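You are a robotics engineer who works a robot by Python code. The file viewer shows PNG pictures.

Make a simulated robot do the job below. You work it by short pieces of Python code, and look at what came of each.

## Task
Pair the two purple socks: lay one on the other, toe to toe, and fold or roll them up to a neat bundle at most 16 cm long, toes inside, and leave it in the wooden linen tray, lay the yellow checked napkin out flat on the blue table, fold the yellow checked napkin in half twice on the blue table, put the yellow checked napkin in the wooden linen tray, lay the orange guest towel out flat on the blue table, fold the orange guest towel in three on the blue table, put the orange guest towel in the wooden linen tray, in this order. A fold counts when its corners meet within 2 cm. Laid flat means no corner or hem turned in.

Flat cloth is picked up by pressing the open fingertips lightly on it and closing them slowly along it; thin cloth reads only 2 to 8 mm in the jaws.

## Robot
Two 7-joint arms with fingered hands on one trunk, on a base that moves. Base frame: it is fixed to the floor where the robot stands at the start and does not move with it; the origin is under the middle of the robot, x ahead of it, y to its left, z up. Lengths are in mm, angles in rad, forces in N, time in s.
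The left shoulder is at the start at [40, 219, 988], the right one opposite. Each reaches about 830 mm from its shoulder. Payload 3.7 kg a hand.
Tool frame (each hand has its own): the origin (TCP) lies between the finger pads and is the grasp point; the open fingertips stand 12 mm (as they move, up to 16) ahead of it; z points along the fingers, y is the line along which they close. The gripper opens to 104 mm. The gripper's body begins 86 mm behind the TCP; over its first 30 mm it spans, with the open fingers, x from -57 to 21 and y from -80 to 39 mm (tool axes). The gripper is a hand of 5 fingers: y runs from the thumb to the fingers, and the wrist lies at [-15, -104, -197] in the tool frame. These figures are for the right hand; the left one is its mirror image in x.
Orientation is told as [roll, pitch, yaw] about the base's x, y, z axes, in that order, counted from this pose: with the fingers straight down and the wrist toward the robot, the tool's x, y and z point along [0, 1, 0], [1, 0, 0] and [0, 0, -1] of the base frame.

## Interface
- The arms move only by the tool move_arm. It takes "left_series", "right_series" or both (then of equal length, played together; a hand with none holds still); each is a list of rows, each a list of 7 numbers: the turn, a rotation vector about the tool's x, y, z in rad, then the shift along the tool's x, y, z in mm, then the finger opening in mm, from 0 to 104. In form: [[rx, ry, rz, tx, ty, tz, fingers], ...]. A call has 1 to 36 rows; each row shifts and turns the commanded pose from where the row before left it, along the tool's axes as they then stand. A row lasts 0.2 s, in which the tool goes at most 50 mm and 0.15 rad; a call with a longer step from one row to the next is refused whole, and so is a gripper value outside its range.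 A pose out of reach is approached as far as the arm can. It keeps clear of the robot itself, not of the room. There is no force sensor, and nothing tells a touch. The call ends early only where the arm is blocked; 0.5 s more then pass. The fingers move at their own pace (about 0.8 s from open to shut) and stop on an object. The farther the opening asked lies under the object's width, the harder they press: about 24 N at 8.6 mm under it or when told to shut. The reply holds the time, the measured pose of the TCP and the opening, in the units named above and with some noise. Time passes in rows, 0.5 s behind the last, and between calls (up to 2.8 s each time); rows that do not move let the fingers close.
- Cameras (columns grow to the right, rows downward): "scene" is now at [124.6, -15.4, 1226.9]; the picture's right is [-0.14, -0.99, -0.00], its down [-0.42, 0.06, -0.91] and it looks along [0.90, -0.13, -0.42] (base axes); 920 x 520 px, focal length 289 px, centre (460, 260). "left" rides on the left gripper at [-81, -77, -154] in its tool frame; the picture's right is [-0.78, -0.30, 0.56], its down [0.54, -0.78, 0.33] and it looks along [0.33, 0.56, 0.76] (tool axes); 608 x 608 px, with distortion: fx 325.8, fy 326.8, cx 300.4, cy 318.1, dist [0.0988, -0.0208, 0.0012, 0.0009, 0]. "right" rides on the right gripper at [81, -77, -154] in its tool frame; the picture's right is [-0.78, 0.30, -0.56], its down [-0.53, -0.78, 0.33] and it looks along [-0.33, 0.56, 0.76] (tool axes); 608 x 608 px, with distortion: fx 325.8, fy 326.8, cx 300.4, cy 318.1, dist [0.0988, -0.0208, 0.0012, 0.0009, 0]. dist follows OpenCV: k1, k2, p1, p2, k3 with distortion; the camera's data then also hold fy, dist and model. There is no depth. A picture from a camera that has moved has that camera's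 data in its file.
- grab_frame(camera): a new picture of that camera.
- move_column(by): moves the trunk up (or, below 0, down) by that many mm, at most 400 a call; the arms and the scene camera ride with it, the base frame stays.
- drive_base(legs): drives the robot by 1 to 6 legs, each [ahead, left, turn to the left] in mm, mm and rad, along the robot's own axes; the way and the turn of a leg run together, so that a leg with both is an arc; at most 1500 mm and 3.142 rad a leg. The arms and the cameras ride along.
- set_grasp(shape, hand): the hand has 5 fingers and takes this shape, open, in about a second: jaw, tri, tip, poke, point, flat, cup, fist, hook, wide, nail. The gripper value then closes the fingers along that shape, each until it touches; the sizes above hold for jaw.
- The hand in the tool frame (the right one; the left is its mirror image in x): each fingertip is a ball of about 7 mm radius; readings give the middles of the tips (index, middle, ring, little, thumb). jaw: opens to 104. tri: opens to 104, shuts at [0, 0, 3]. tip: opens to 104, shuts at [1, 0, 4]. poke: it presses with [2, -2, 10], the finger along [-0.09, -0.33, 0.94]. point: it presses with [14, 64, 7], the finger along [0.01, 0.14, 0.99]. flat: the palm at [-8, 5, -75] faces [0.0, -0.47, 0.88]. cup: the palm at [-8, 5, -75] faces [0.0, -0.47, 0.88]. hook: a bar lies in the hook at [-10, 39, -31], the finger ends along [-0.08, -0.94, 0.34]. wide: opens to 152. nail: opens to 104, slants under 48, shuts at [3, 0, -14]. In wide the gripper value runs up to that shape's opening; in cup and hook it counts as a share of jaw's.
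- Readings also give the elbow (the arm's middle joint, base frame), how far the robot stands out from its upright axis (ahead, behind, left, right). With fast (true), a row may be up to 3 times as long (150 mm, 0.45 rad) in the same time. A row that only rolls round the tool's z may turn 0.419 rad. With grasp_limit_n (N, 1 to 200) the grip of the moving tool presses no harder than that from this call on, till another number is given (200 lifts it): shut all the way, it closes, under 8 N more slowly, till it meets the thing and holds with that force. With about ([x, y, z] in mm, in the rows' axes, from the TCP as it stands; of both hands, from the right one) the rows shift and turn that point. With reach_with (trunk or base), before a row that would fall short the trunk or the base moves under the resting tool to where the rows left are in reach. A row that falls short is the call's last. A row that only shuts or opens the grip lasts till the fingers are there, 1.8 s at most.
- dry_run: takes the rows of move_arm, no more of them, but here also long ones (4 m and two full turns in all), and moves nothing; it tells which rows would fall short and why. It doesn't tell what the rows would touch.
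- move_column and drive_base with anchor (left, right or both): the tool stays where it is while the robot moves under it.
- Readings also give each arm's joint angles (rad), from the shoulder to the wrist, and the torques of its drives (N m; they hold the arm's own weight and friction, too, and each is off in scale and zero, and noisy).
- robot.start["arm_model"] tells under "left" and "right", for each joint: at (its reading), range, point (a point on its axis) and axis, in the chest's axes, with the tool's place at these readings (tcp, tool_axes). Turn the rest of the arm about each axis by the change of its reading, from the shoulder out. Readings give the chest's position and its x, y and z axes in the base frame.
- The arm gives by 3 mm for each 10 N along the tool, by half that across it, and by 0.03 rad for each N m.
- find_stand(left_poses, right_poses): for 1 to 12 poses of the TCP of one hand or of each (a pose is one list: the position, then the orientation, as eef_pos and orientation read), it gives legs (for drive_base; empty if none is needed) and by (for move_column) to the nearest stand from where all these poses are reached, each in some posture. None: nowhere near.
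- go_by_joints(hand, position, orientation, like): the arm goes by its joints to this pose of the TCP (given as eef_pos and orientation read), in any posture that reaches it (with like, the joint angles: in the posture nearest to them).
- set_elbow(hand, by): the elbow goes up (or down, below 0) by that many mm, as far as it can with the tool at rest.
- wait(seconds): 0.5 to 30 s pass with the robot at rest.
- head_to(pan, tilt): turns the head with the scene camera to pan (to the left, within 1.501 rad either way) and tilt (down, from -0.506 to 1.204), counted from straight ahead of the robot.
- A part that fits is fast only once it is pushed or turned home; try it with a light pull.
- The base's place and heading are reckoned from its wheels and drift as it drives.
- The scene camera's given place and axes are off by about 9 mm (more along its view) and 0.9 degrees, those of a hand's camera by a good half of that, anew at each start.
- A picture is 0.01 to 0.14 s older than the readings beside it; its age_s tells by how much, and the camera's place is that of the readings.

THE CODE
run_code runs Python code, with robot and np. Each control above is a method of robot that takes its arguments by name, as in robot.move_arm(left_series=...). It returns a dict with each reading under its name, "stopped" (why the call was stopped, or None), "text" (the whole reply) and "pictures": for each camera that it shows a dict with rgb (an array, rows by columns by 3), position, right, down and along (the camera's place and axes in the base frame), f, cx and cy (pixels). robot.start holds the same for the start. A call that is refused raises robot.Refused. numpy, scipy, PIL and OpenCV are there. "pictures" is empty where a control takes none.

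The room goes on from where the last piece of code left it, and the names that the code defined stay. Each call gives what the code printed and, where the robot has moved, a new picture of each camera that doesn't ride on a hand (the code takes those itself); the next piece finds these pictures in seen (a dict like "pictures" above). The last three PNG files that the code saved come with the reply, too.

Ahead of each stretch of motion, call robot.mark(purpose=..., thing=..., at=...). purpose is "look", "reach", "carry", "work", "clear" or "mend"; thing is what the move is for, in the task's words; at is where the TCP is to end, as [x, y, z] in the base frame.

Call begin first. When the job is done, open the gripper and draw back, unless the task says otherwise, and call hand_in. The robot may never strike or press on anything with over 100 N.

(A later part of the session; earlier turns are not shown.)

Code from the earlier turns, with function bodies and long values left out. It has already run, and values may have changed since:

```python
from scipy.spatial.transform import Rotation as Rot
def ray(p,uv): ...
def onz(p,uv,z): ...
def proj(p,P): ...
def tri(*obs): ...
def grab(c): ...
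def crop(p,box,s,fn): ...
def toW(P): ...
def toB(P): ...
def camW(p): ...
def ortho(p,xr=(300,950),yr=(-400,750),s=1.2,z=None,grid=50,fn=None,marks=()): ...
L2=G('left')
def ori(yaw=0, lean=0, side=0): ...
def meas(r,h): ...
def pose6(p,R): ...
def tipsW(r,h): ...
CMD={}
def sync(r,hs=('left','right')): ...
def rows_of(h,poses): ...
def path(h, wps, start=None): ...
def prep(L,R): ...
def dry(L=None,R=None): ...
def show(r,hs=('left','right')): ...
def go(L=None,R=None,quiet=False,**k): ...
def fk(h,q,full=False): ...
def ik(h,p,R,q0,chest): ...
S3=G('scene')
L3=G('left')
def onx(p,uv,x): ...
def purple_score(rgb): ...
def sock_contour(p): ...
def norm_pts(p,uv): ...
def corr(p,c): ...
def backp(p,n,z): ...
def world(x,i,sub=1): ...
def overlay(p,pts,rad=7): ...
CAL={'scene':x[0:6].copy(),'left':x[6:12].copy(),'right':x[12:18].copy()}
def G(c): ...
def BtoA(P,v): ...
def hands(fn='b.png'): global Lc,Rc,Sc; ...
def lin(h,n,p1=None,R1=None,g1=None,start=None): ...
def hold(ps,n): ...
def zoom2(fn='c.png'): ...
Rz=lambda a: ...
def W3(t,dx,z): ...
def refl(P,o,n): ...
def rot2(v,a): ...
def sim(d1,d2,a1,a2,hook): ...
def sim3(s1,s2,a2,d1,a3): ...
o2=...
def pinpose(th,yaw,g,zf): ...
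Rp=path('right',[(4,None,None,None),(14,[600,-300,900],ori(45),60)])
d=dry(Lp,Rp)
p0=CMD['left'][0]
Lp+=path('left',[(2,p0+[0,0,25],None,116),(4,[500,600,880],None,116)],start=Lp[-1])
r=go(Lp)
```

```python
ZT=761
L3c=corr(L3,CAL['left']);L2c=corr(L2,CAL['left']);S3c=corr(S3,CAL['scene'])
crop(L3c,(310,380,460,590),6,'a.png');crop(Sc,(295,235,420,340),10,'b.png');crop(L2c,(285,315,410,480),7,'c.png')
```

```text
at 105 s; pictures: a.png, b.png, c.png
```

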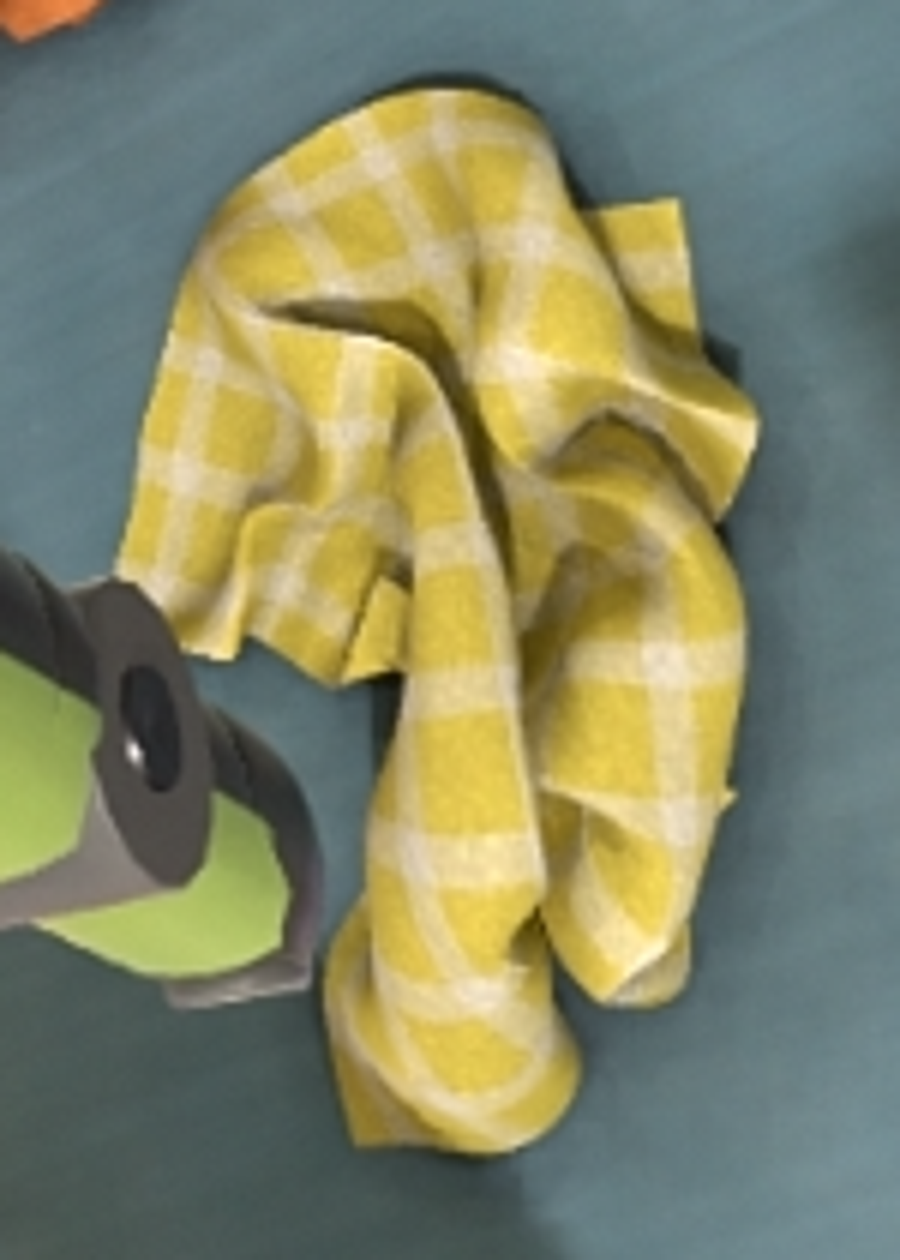

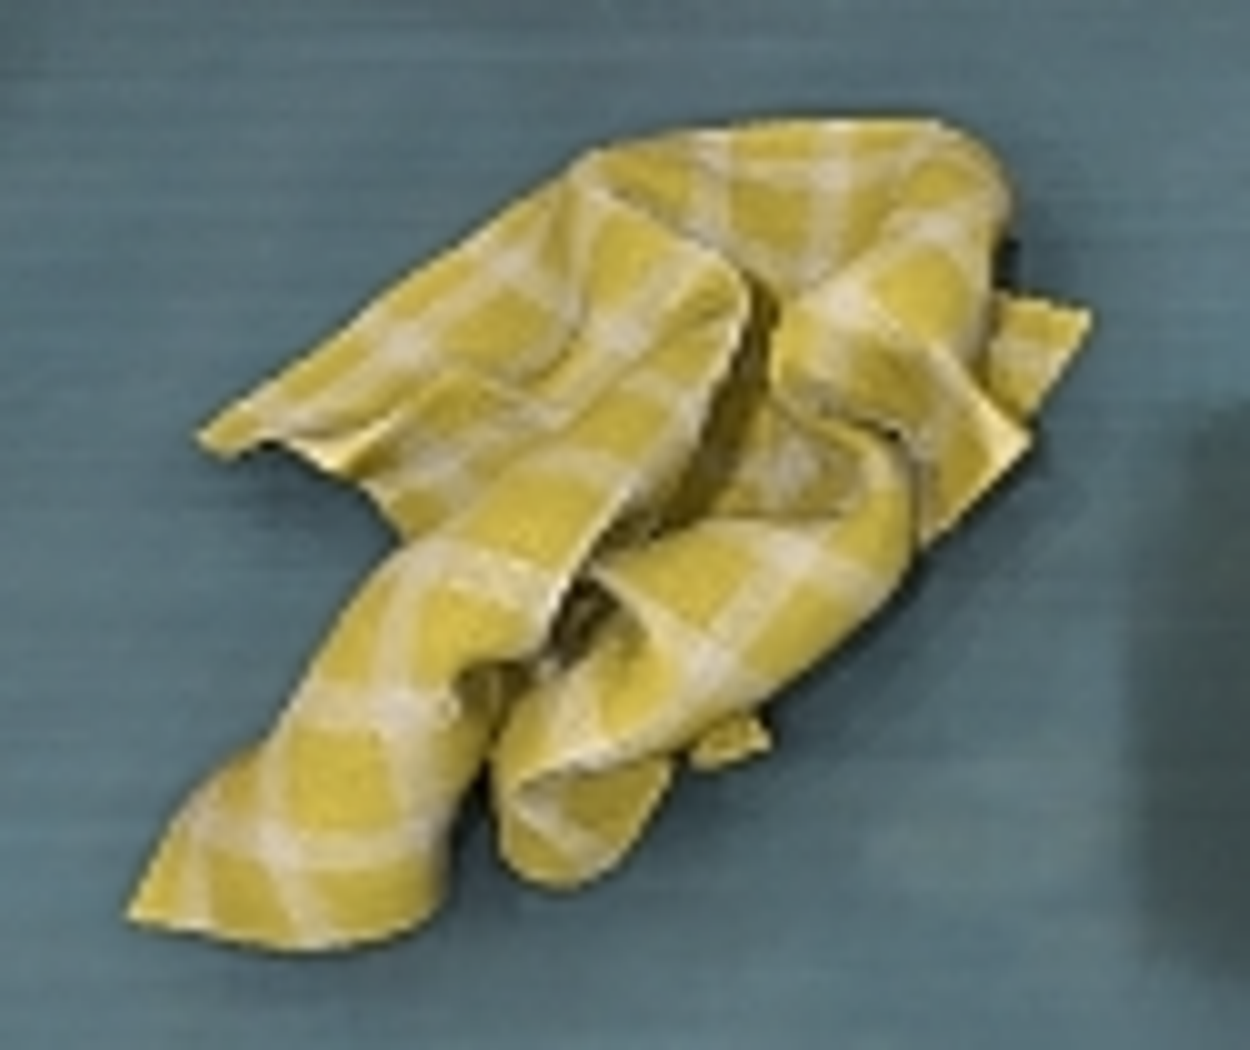

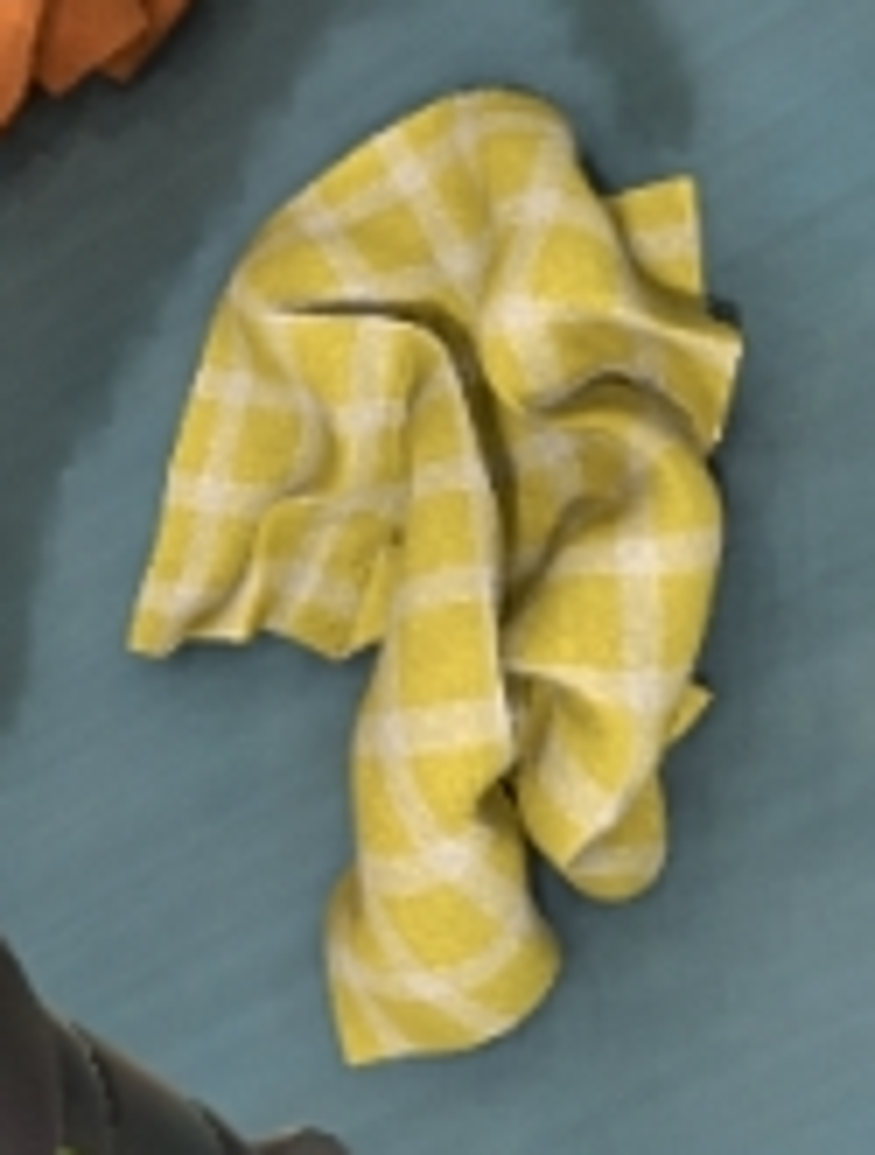

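```python
def cs(box,s,uv): return (box[0]+uv[0]/s,box[1]+uv[1]/s)
bS,bL3,bL2=(295,235),(310,380),(285,315)
print('C1',tri((Sc,cs(bS,10,(126,916))),(L3c,cs(bL3,6,(355,1146))),(L2c,cs(bL2,7,(350,1066)))))
print('C2',tri((Sc,cs(bS,10,(1092,312))),(L3c,cs(bL3,6,(680,198))),(L2c,cs(bL2,7,(692,176)))))
print('C3',tri((Sc,cs(bS,10,(772,748))),(L3c,cs(bL3,6,(737,796))),(L2c,cs(bL2,7,(712,696)))))
print('lobe',tri((Sc,cs(bS,10,(280,848))),(L2c,cs(bL2,7,(425,985)))))
print('lobe2',tri((Sc,cs(bS,10,(395,712))),(L2c,cs(bL2,7,(450,858)))))
p,R_,g=CMD['left'];CMD['left']=(p+[1,-1,-3],R_,g)
robot.mark(purpose="reach",thing="near left corner of the yellow checked napkin",at=list(toB([482,290,773])))
r=robot.set_grasp(shape='tri',hand='left');print(r['left_fingertips'],r['left_width'])
p,R_,g=CMD['left'];CMD['left']=(p,R_,104.)
r=go(path('left',[(5,[485,430,880],ori(-25),60),(5,[480,298,835],ori(-50),30)]));print(r['left_fingertips'])
hands();crop(Lc,(200,200,520,520),3,'a.png')
```

```text
C1 (array([478.9, 301.9, 763.5]), [1.0, 0.5, 1.5])
C2 (array([626.1, 133.5, 765.6]), [1.1, 0.4, 1.5])
C3 (array([514.3, 183.5, 768.5]), [0.4, 1.0, 1.3])
lobe (array([483.4, 266.3, 784. ]), [0.6, 0.6])
lobe2 (array([498.6, 239.7, 809.1]), [1.3, 1.3])
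[[-7.9, 56.7, 3.6], [9.1, 59.3, 3.2], [25.4, -7.5, -50.1], [37.0, -9.7, -56.1], [-0.1, -59.1, 2.1]] 97.9
t 109.3
left at [479.  298.2 836.9] err [-1.   0.2  1.9] rot err(mrad) [-3.8 -3.2 -3.3] w 27.0 cmd 30.0 tipz [833.1 833.9 892.9 898.5 833.3]
    q [1.381, 1.621, -1.587, 2.224, 1.682, -0.782, -0.375] tau [5.52, 2.92, 6.24, 0.79, 0.02, 0.56, 0.11]
[[-8.8, 21.0, 3.9], [9.3, 22.6, 3.1], [25.9, -7.0, -56.0], [36.5, -8.1, -61.6], [0.3, -20.9, 3.5]]
at 109 s; pictures: scene, b.png, a.png
```

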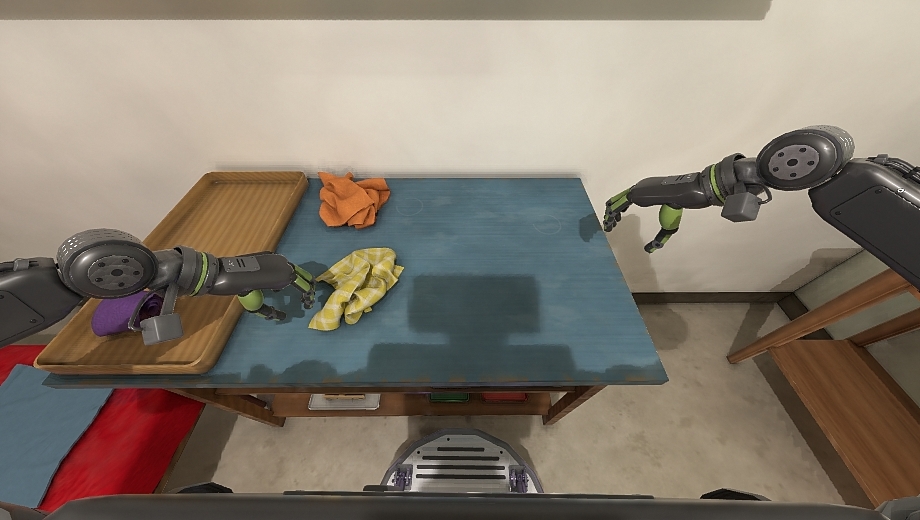

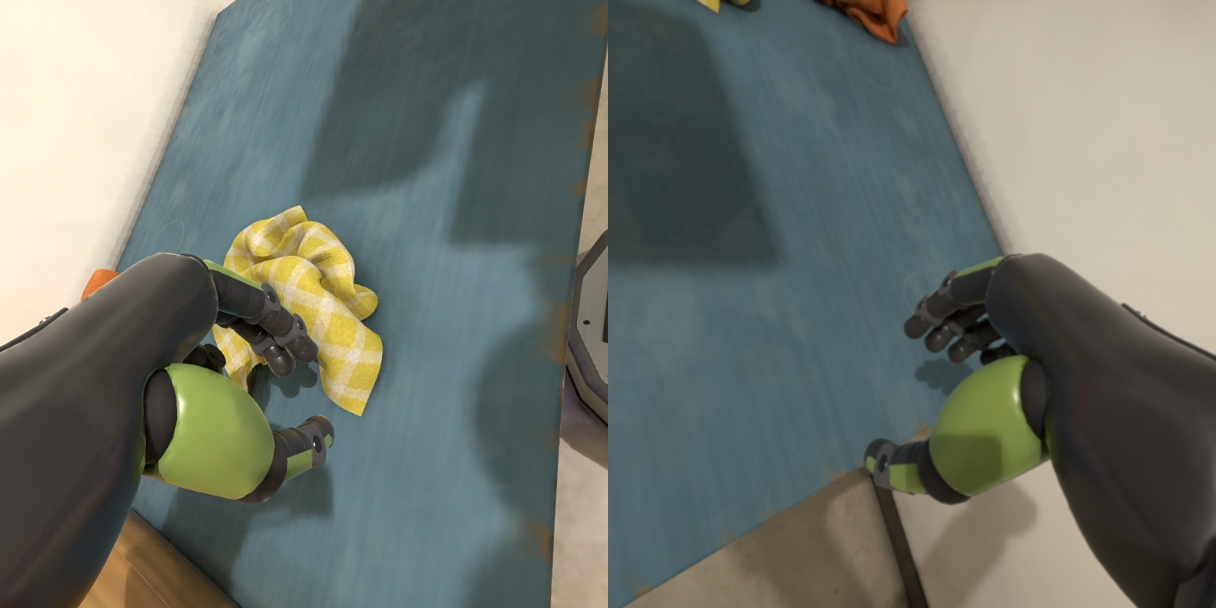

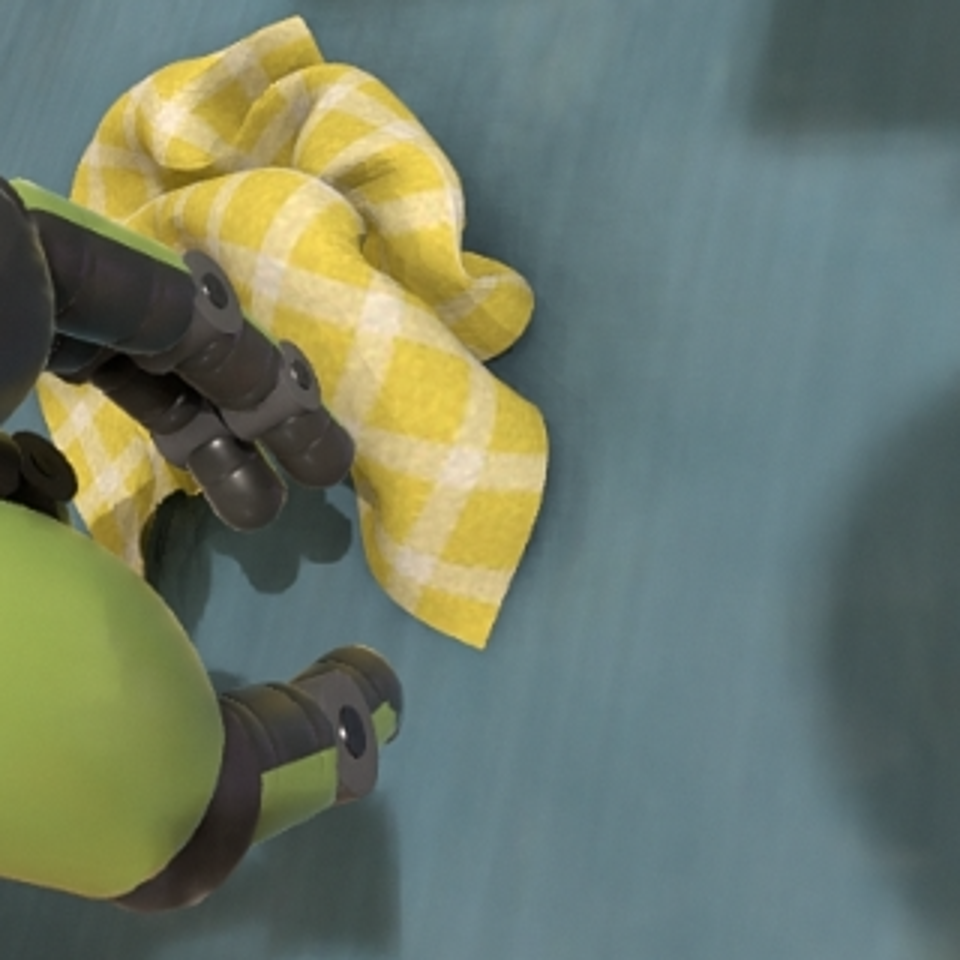

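```python
p,R_,g=CMD['left'];CMD['left']=(p+[-0.7,0,1.2],Rot.from_rotvec([-.002,-.001,-.002]).as_matrix()@R_,g)
def dirv(yaw): return np.array([np.cos(np.radians(yaw)),np.sin(np.radians(yaw)),0])
yw=-60;C1=np.array([479,302,771.0]);gC=C1+(3+22)*dirv(yw)
Lp=path('left',[(4,gC+[0,0,20],ori(yw),30),(4,gC,None,30)])
r=go(Lp);print(r['left_fingertips']);Lc=G('left');crop(Lc,(220,280,420,480),4,'a.png')
Lp=lin('left',6,gC+6*dirv(yw),None,2);Lp+=hold(lin('left',1,None,None,0,start=Lp[-1]),2)
r=go(Lp,grasp_limit_n=10);print(r['left_fingertips']);Lc=G('left');crop(Lc,(220,280,420,480),4,'b.png')
```

```text
t 111.3
left at [492.9 280.5 773.6] err [1.4 0.1 2.6] rot err(mrad) [ 0.1 -2.2  2.2] w 27.7 cmd 30.0 tipz [769.7 770.2 829.6 835.3 770.1]
    q [1.258, 1.461, -1.656, 2.087, 1.702, -0.667, -0.602] tau [4.74, 3.41, 5.07, 1.23, -0.14, 0.14, 0.1]
[[-8.8, 21.0, 3.9], [8.8, 20.8, 3.4], [25.9, -7.0, -56.0], [36.5, -8.1, -61.6], [-0.3, -23.4, 3.5]]
t 113.8
left at [495.6 274.9 771.4] err [ 1.1 -0.3  0.4] rot err(mrad) [4.8 1.6 4.2] w 10.3 cmd 0.0 tipz [768.5 769.7 837.4 841.7 771.5]
    q [1.258, 1.442, -1.655, 2.087, 1.677, -0.668, -0.569] tau [6.34, 3.2, 5.32, 1.66, -0.03, 0.38, 0.09]
[[-8.2, 11.0, 2.8], [8.8, 7.6, 1.7], [25.4, -3.5, -66.0], [37.2, -5.1, -70.2], [0.1, -3.6, -0.1]]
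at 114 s; pictures: scene, a.png, b.png
```

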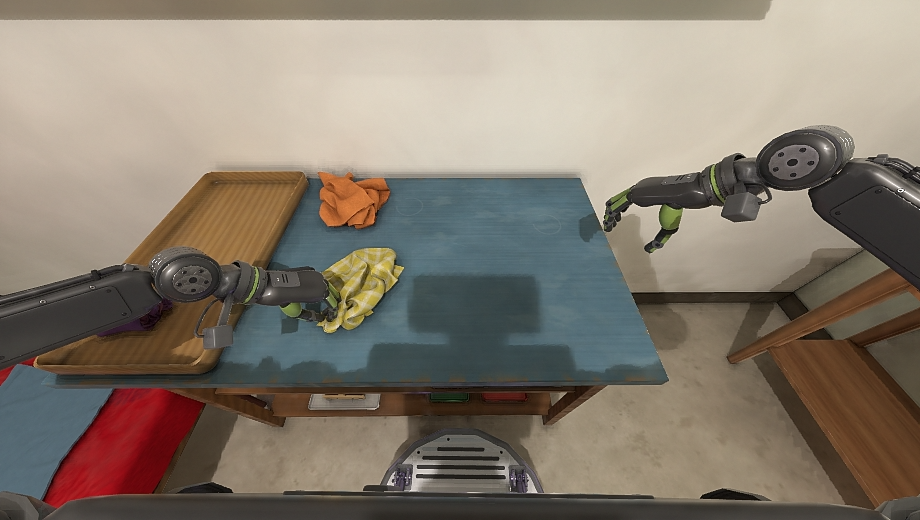

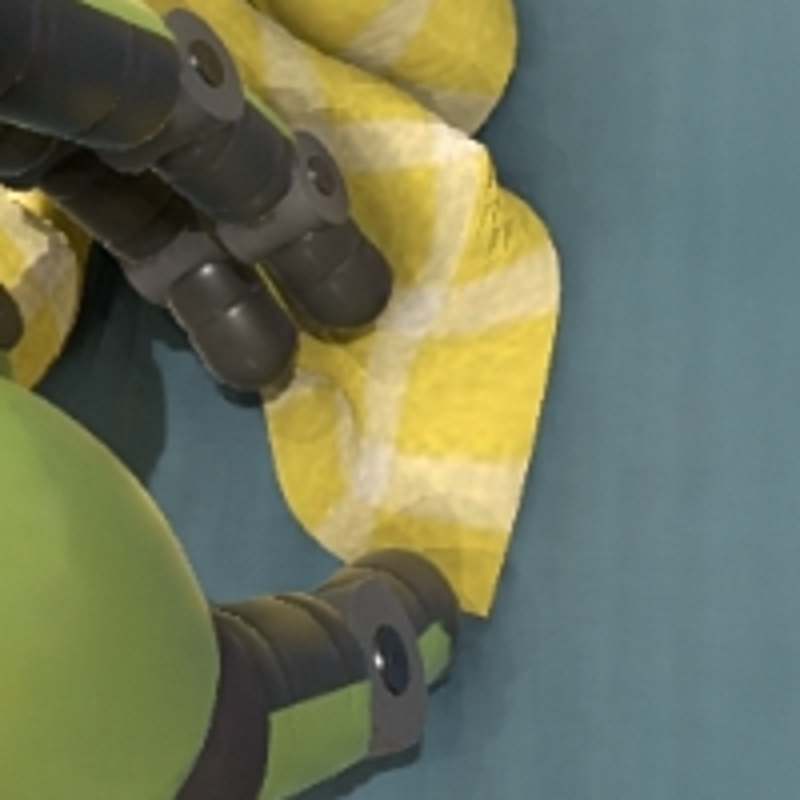

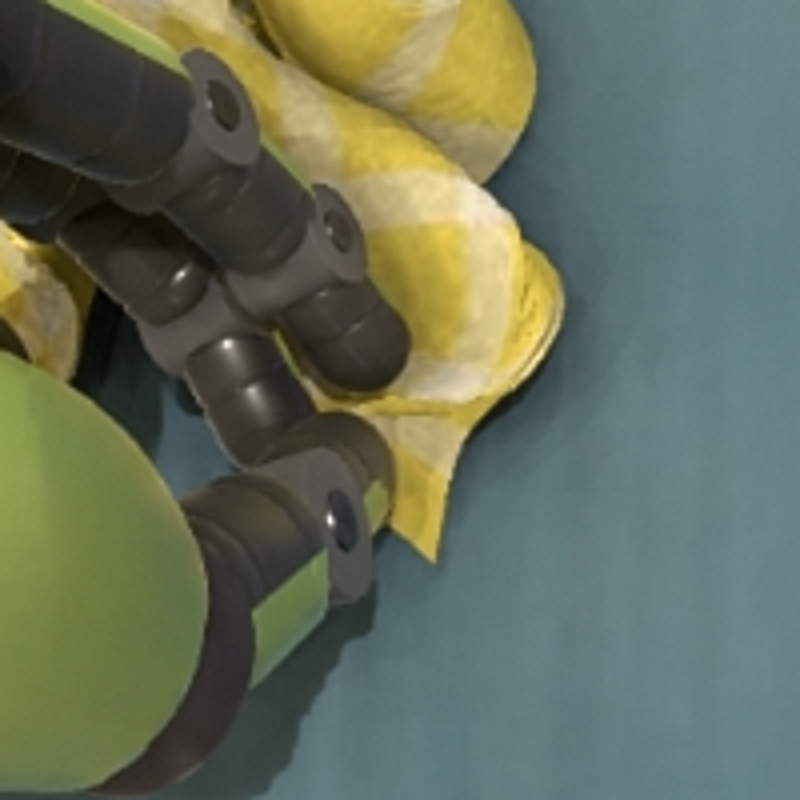

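```python
r=go(path('left',[(4,CMD['left'][0]+[0,0,35],None,0)]));print(r['left_fingertips']);hands();crop(Lc,(220,280,420,480),4,'a.png');crop(Sc,(280,235,420,345),8,'c.png')
```

```text
t 115.1
left at [494.2 275.8 806.8] err [-0.3  0.6  0.8] rot err(mrad) [4.3 2.5 4.2] w 8.0 cmd 0.0 tipz [803.4 806.5 872.8 877.  807.4]
    q [1.309, 1.477, -1.593, 2.129, 1.719, -0.763, -0.541] tau [6.9, 2.88, 6.27, 1.16, 0.02, 0.47, 0.17]
[[-8.0, 10.0, 3.4], [8.5, 6.6, 0.3], [25.4, -3.5, -66.0], [37.2, -5.1, -70.2], [-0.3, -3.0, -0.6]]
at 115 s; pictures: scene, b.png, a.png, c.png
```

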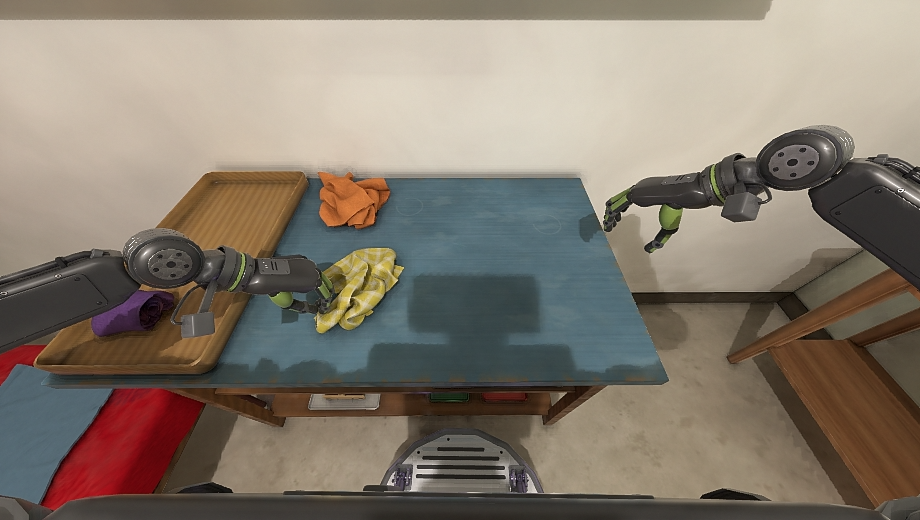

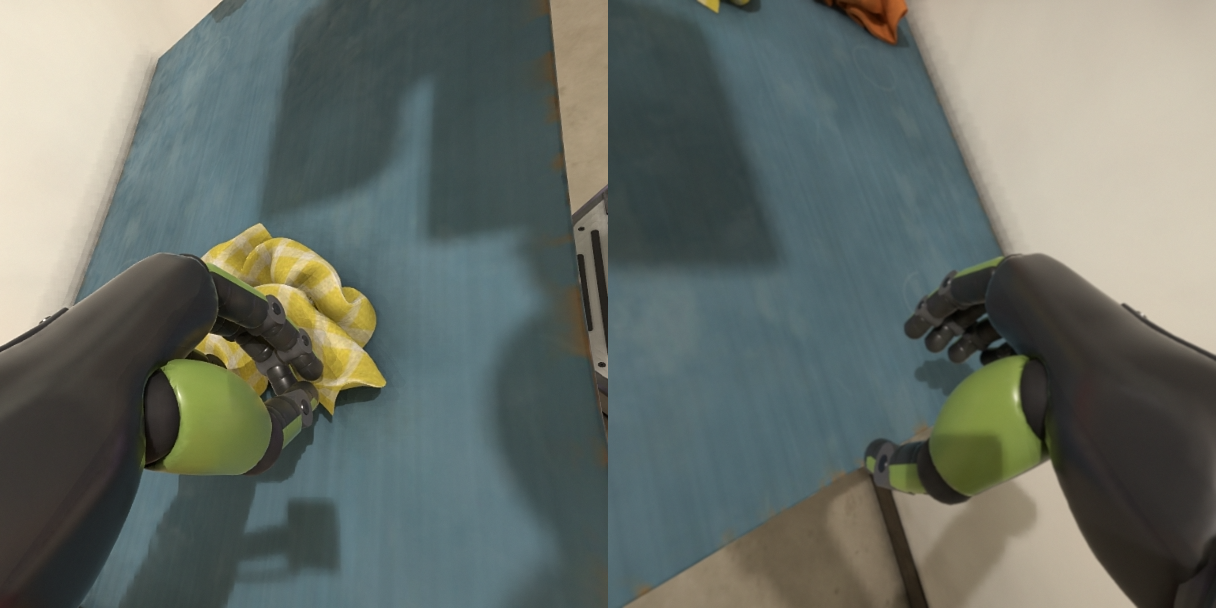

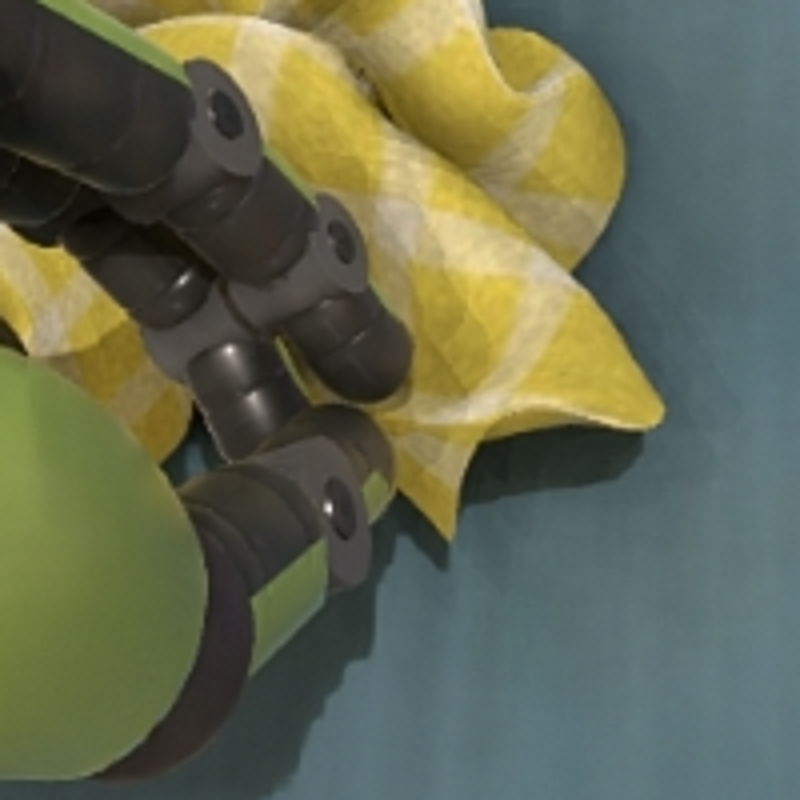

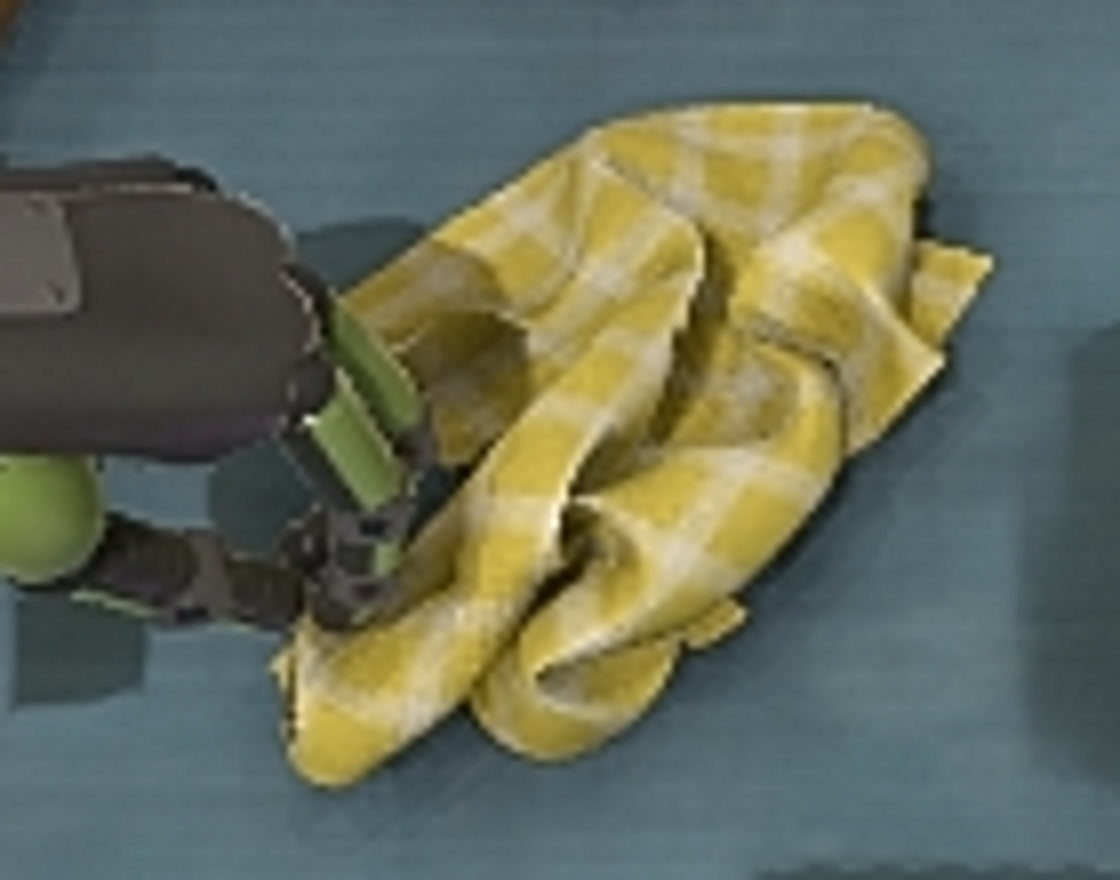

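```python
Lp=path('left',[(6,[520,250,920],ori(-56,4),0),(10,[600,150,1135],ori(-50,25),0)])
d=dry(Lp)
if 'short' not in d['text']:
    robot.mark(purpose="work",thing="lift the yellow checked napkin by a corner to shake it out",at=list(toB([600,150,1135])))
    r=go(Lp);print(r['left_fingertips']);hands();crop(Sc,(230,60,480,340),4,'c.png')
```

```text
left_series 16 max step 30.1 max turn 0.038
every row is in reach
left fingertips at the last pose, as now bent (base frame): [[816.0, -561.0, 1137.0], [830.0, -551.0, 1137.0], [831.0, -510.0, 1194.0], [842.0, -503.0, 1198.0], [818.0, -546.0, 1134.0]]
t 119.3
left at [ 599.9  150.6 1135.1] err [-0.1  0.6  0.1] rot err(mrad) [ 0.8 -0.5  1.1] w 7.8 cmd 0.0 tipz [1136.2 1135.8 1193.5 1196.6 1134.4]
    q [1.873, 1.1, -1.304, 1.93, 1.854, -0.93, 0.061] tau [10.3, -1.47, 6.54, -1.5, -0.23, 0.95, 0.06]
[[-8.0, 10.0, 3.4], [9.0, 5.6, 1.9], [25.4, -3.5, -66.0], [37.2, -5.1, -70.2], [-0.3, -3.0, -0.6]]
at 120 s; pictures: scene, b.png, c.png
```

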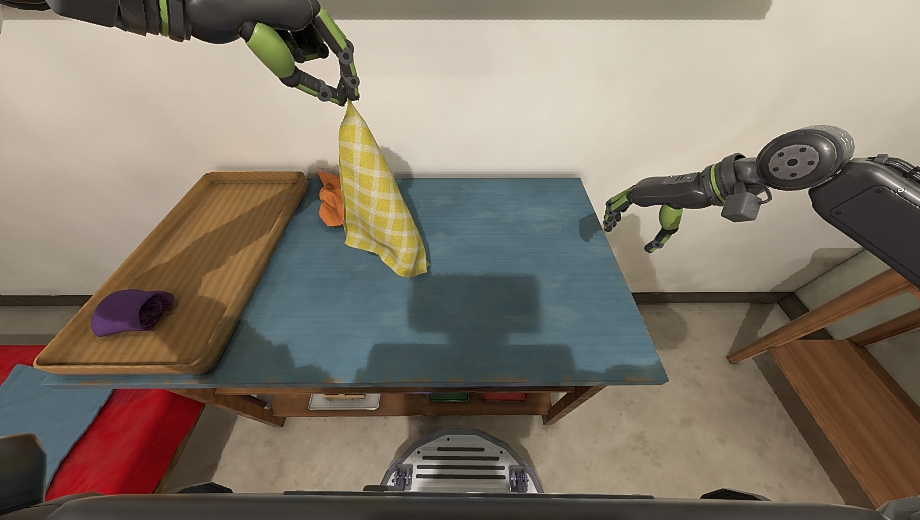

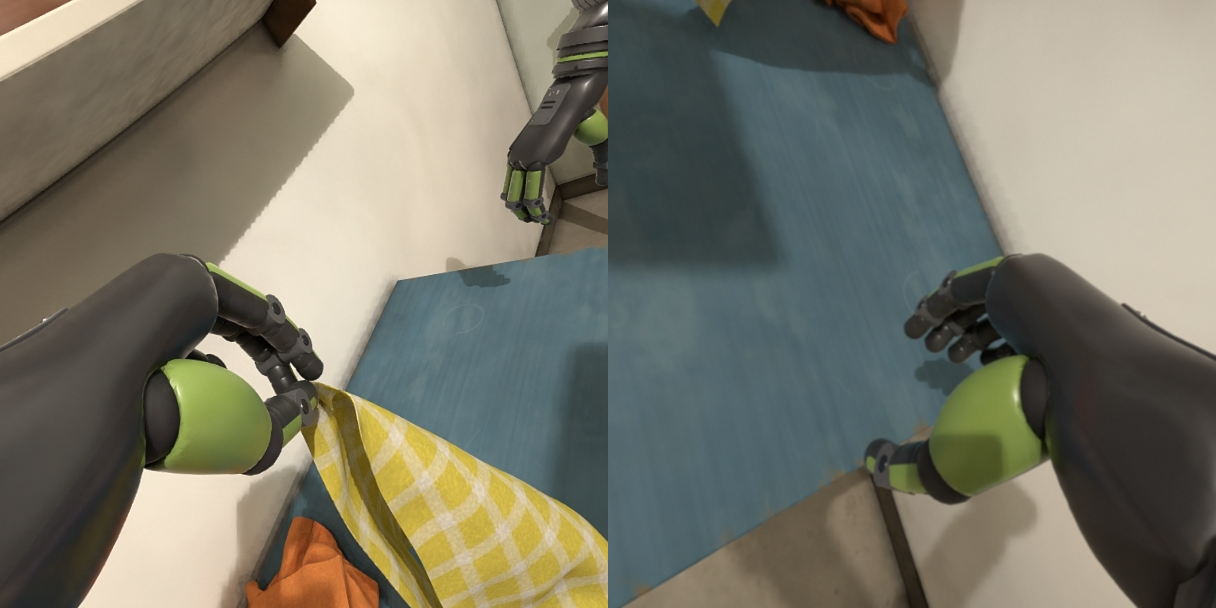

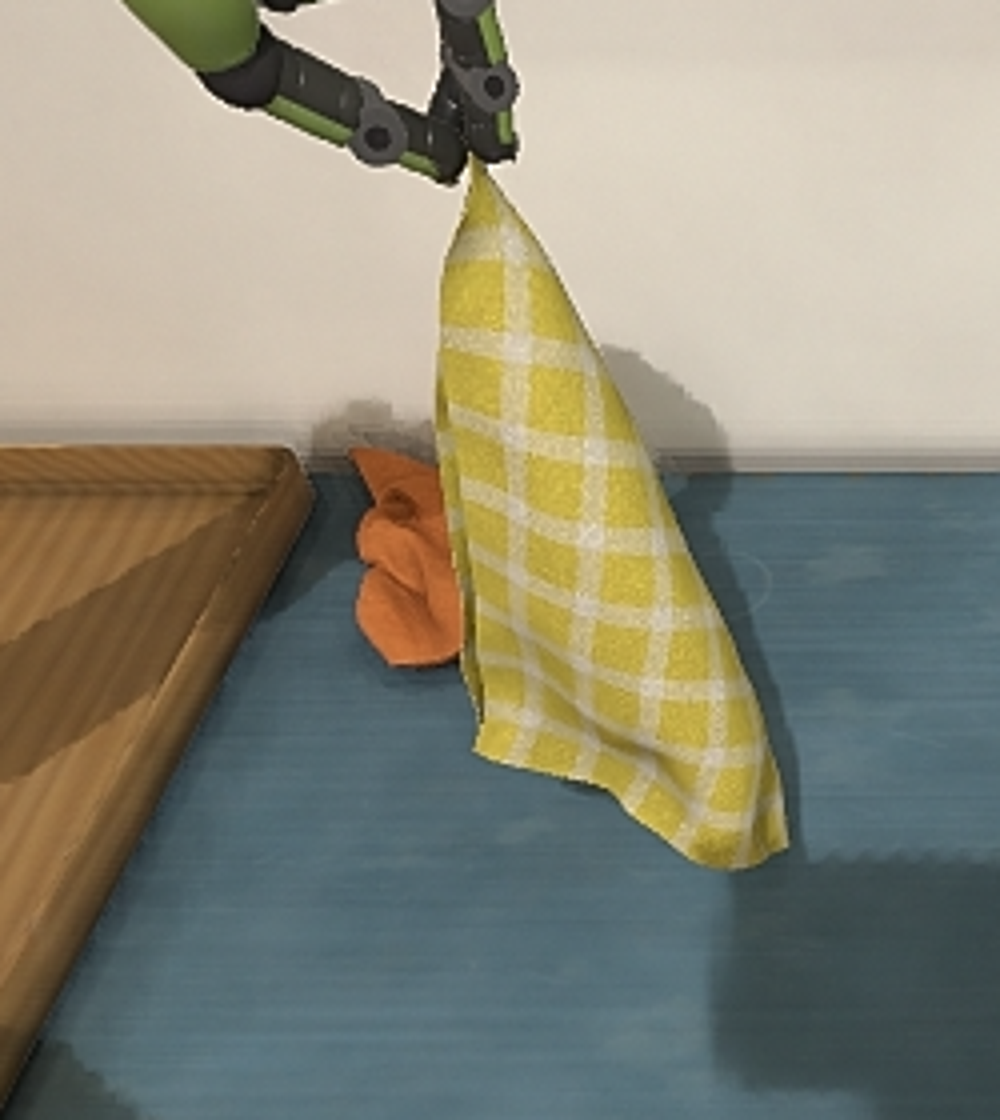

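```python
top=meas(r,'left')[0]+[0,0,-5]
print('low',tri((Sc,(427,272)),(Rc,(108.5,27))))
o,d_=ray(Sc,(349,247.5))
for Ln in (240,260,280,300):
    b=d_@(o-top);c=(o-top)@(o-top)-Ln**2;ds=b*b-c
    print(Ln,[o+d_*(-b+s*np.sqrt(ds)) for s in(-1,1)] if ds>0 else None)
crop(Lc,(260,340,608,608),4,'a.png');crop(Sc,(325,190,445,290),10,'b.png')
```

```text
low (array([607.2,  80.7, 781.9]), [4.8, 4.8])
240 [array([ 368.6,   86.5, 1130.1]), array([568.5, 204.8, 898.4])]
260 [array([ 351.5,   76.4, 1149.9]), array([585.6, 214.9, 878.6])]
280 [array([ 335.5,   66.9, 1168.5]), array([601.6, 224.4, 860. ])]
300 [array([ 320.2,   57.8, 1186.2]), array([616.9, 233.5, 842.3])]
at 120 s; pictures: a.png, b.png
```

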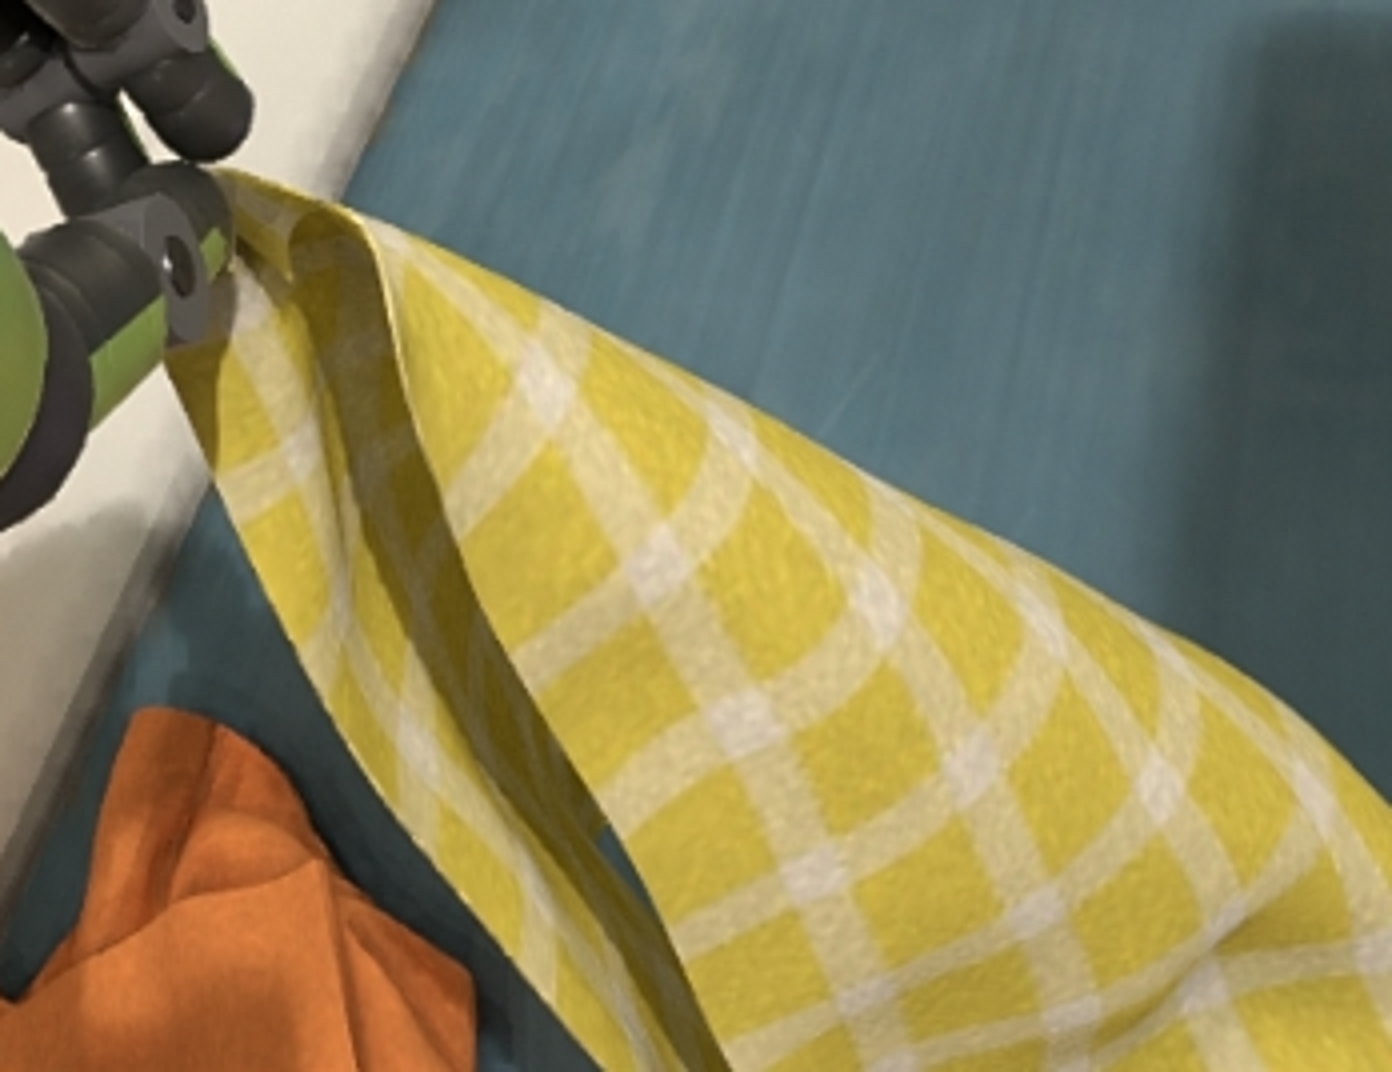

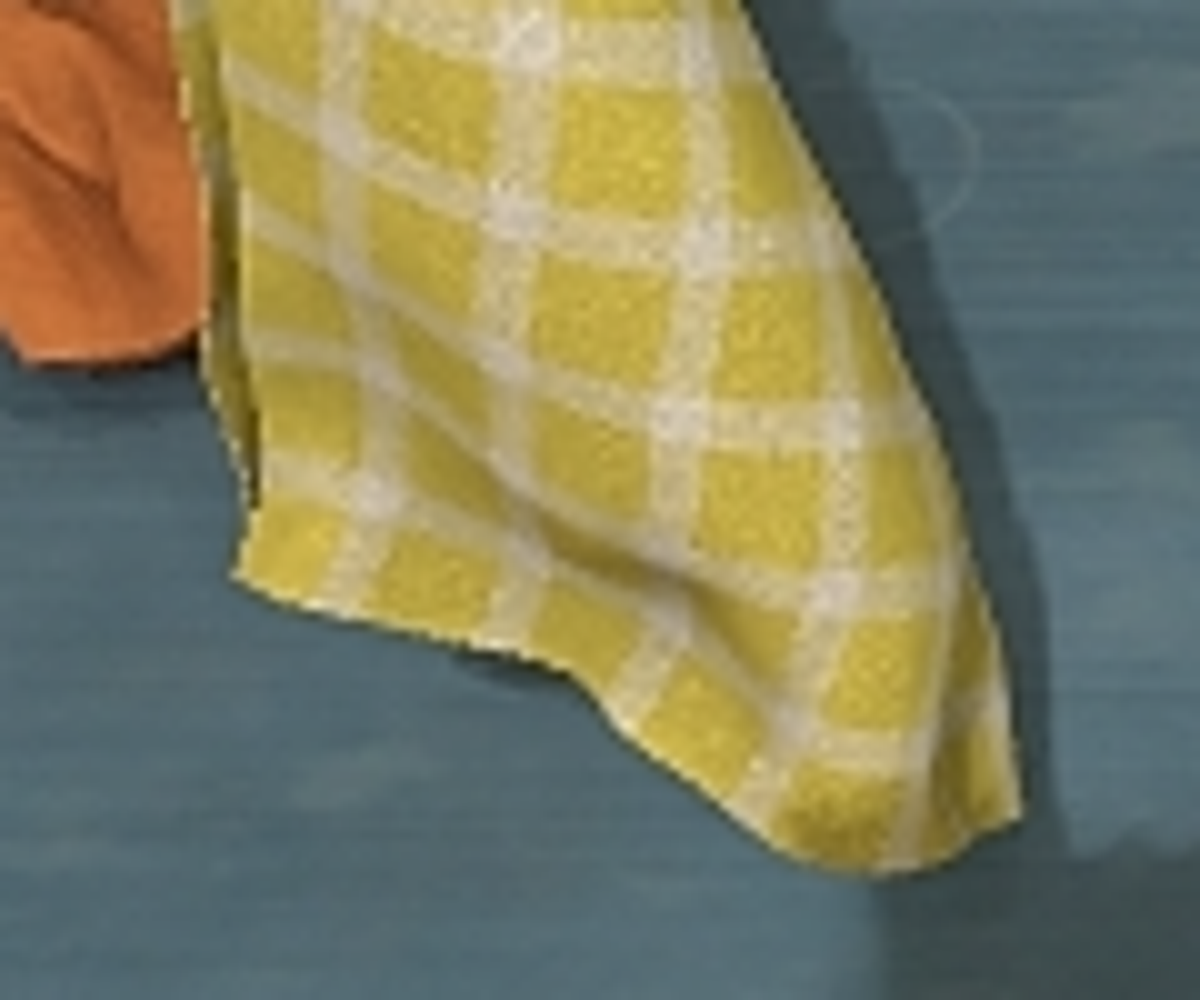

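```python
Lp=path('left',[(10,[515,290,1145],ori(-22,25),0)])
d=dry(Lp)
if 'short' not in d['text']:
    robot.mark(purpose="work",thing="lay the yellow checked napkin out flat",at=list(toB([690,-100,775])))
    r=go(hold(Lp,3));print(r['left_fingertips']);hands();crop(Sc,(130,80,430,380),4,'c.png')
```

```text
left_series 10 max step 20.8 max turn 0.049
every row is in reach
left fingertips at the last pose, as now bent (base frame): [[788.0, -401.0, 1147.0], [795.0, -386.0, 1147.0], [778.0, -349.0, 1203.0], [783.0, -338.0, 1207.0], [783.0, -387.0, 1144.0]]
t 125.8
left at [ 514.1  291.  1144.9] err [-0.9  1.  -0.1] rot err(mrad) [-2.9  2.6  0.3] w 7.8 cmd 0.0 tipz [1146.1 1145.5 1203.2 1206.3 1144.2]
    q [1.993, 1.557, -1.176, 2.227, 1.703, -1.187, 0.417] tau [5.32, -2.84, 5.07, -2.08, -0.56, 0.81, 0.08]
[[-8.0, 10.0, 3.4], [9.0, 5.6, 1.9], [25.4, -3.5, -66.0], [37.2, -5.1, -70.2], [-0.3, -3.0, -0.6]]
at 126 s; pictures: scene, b.png, c.png
```

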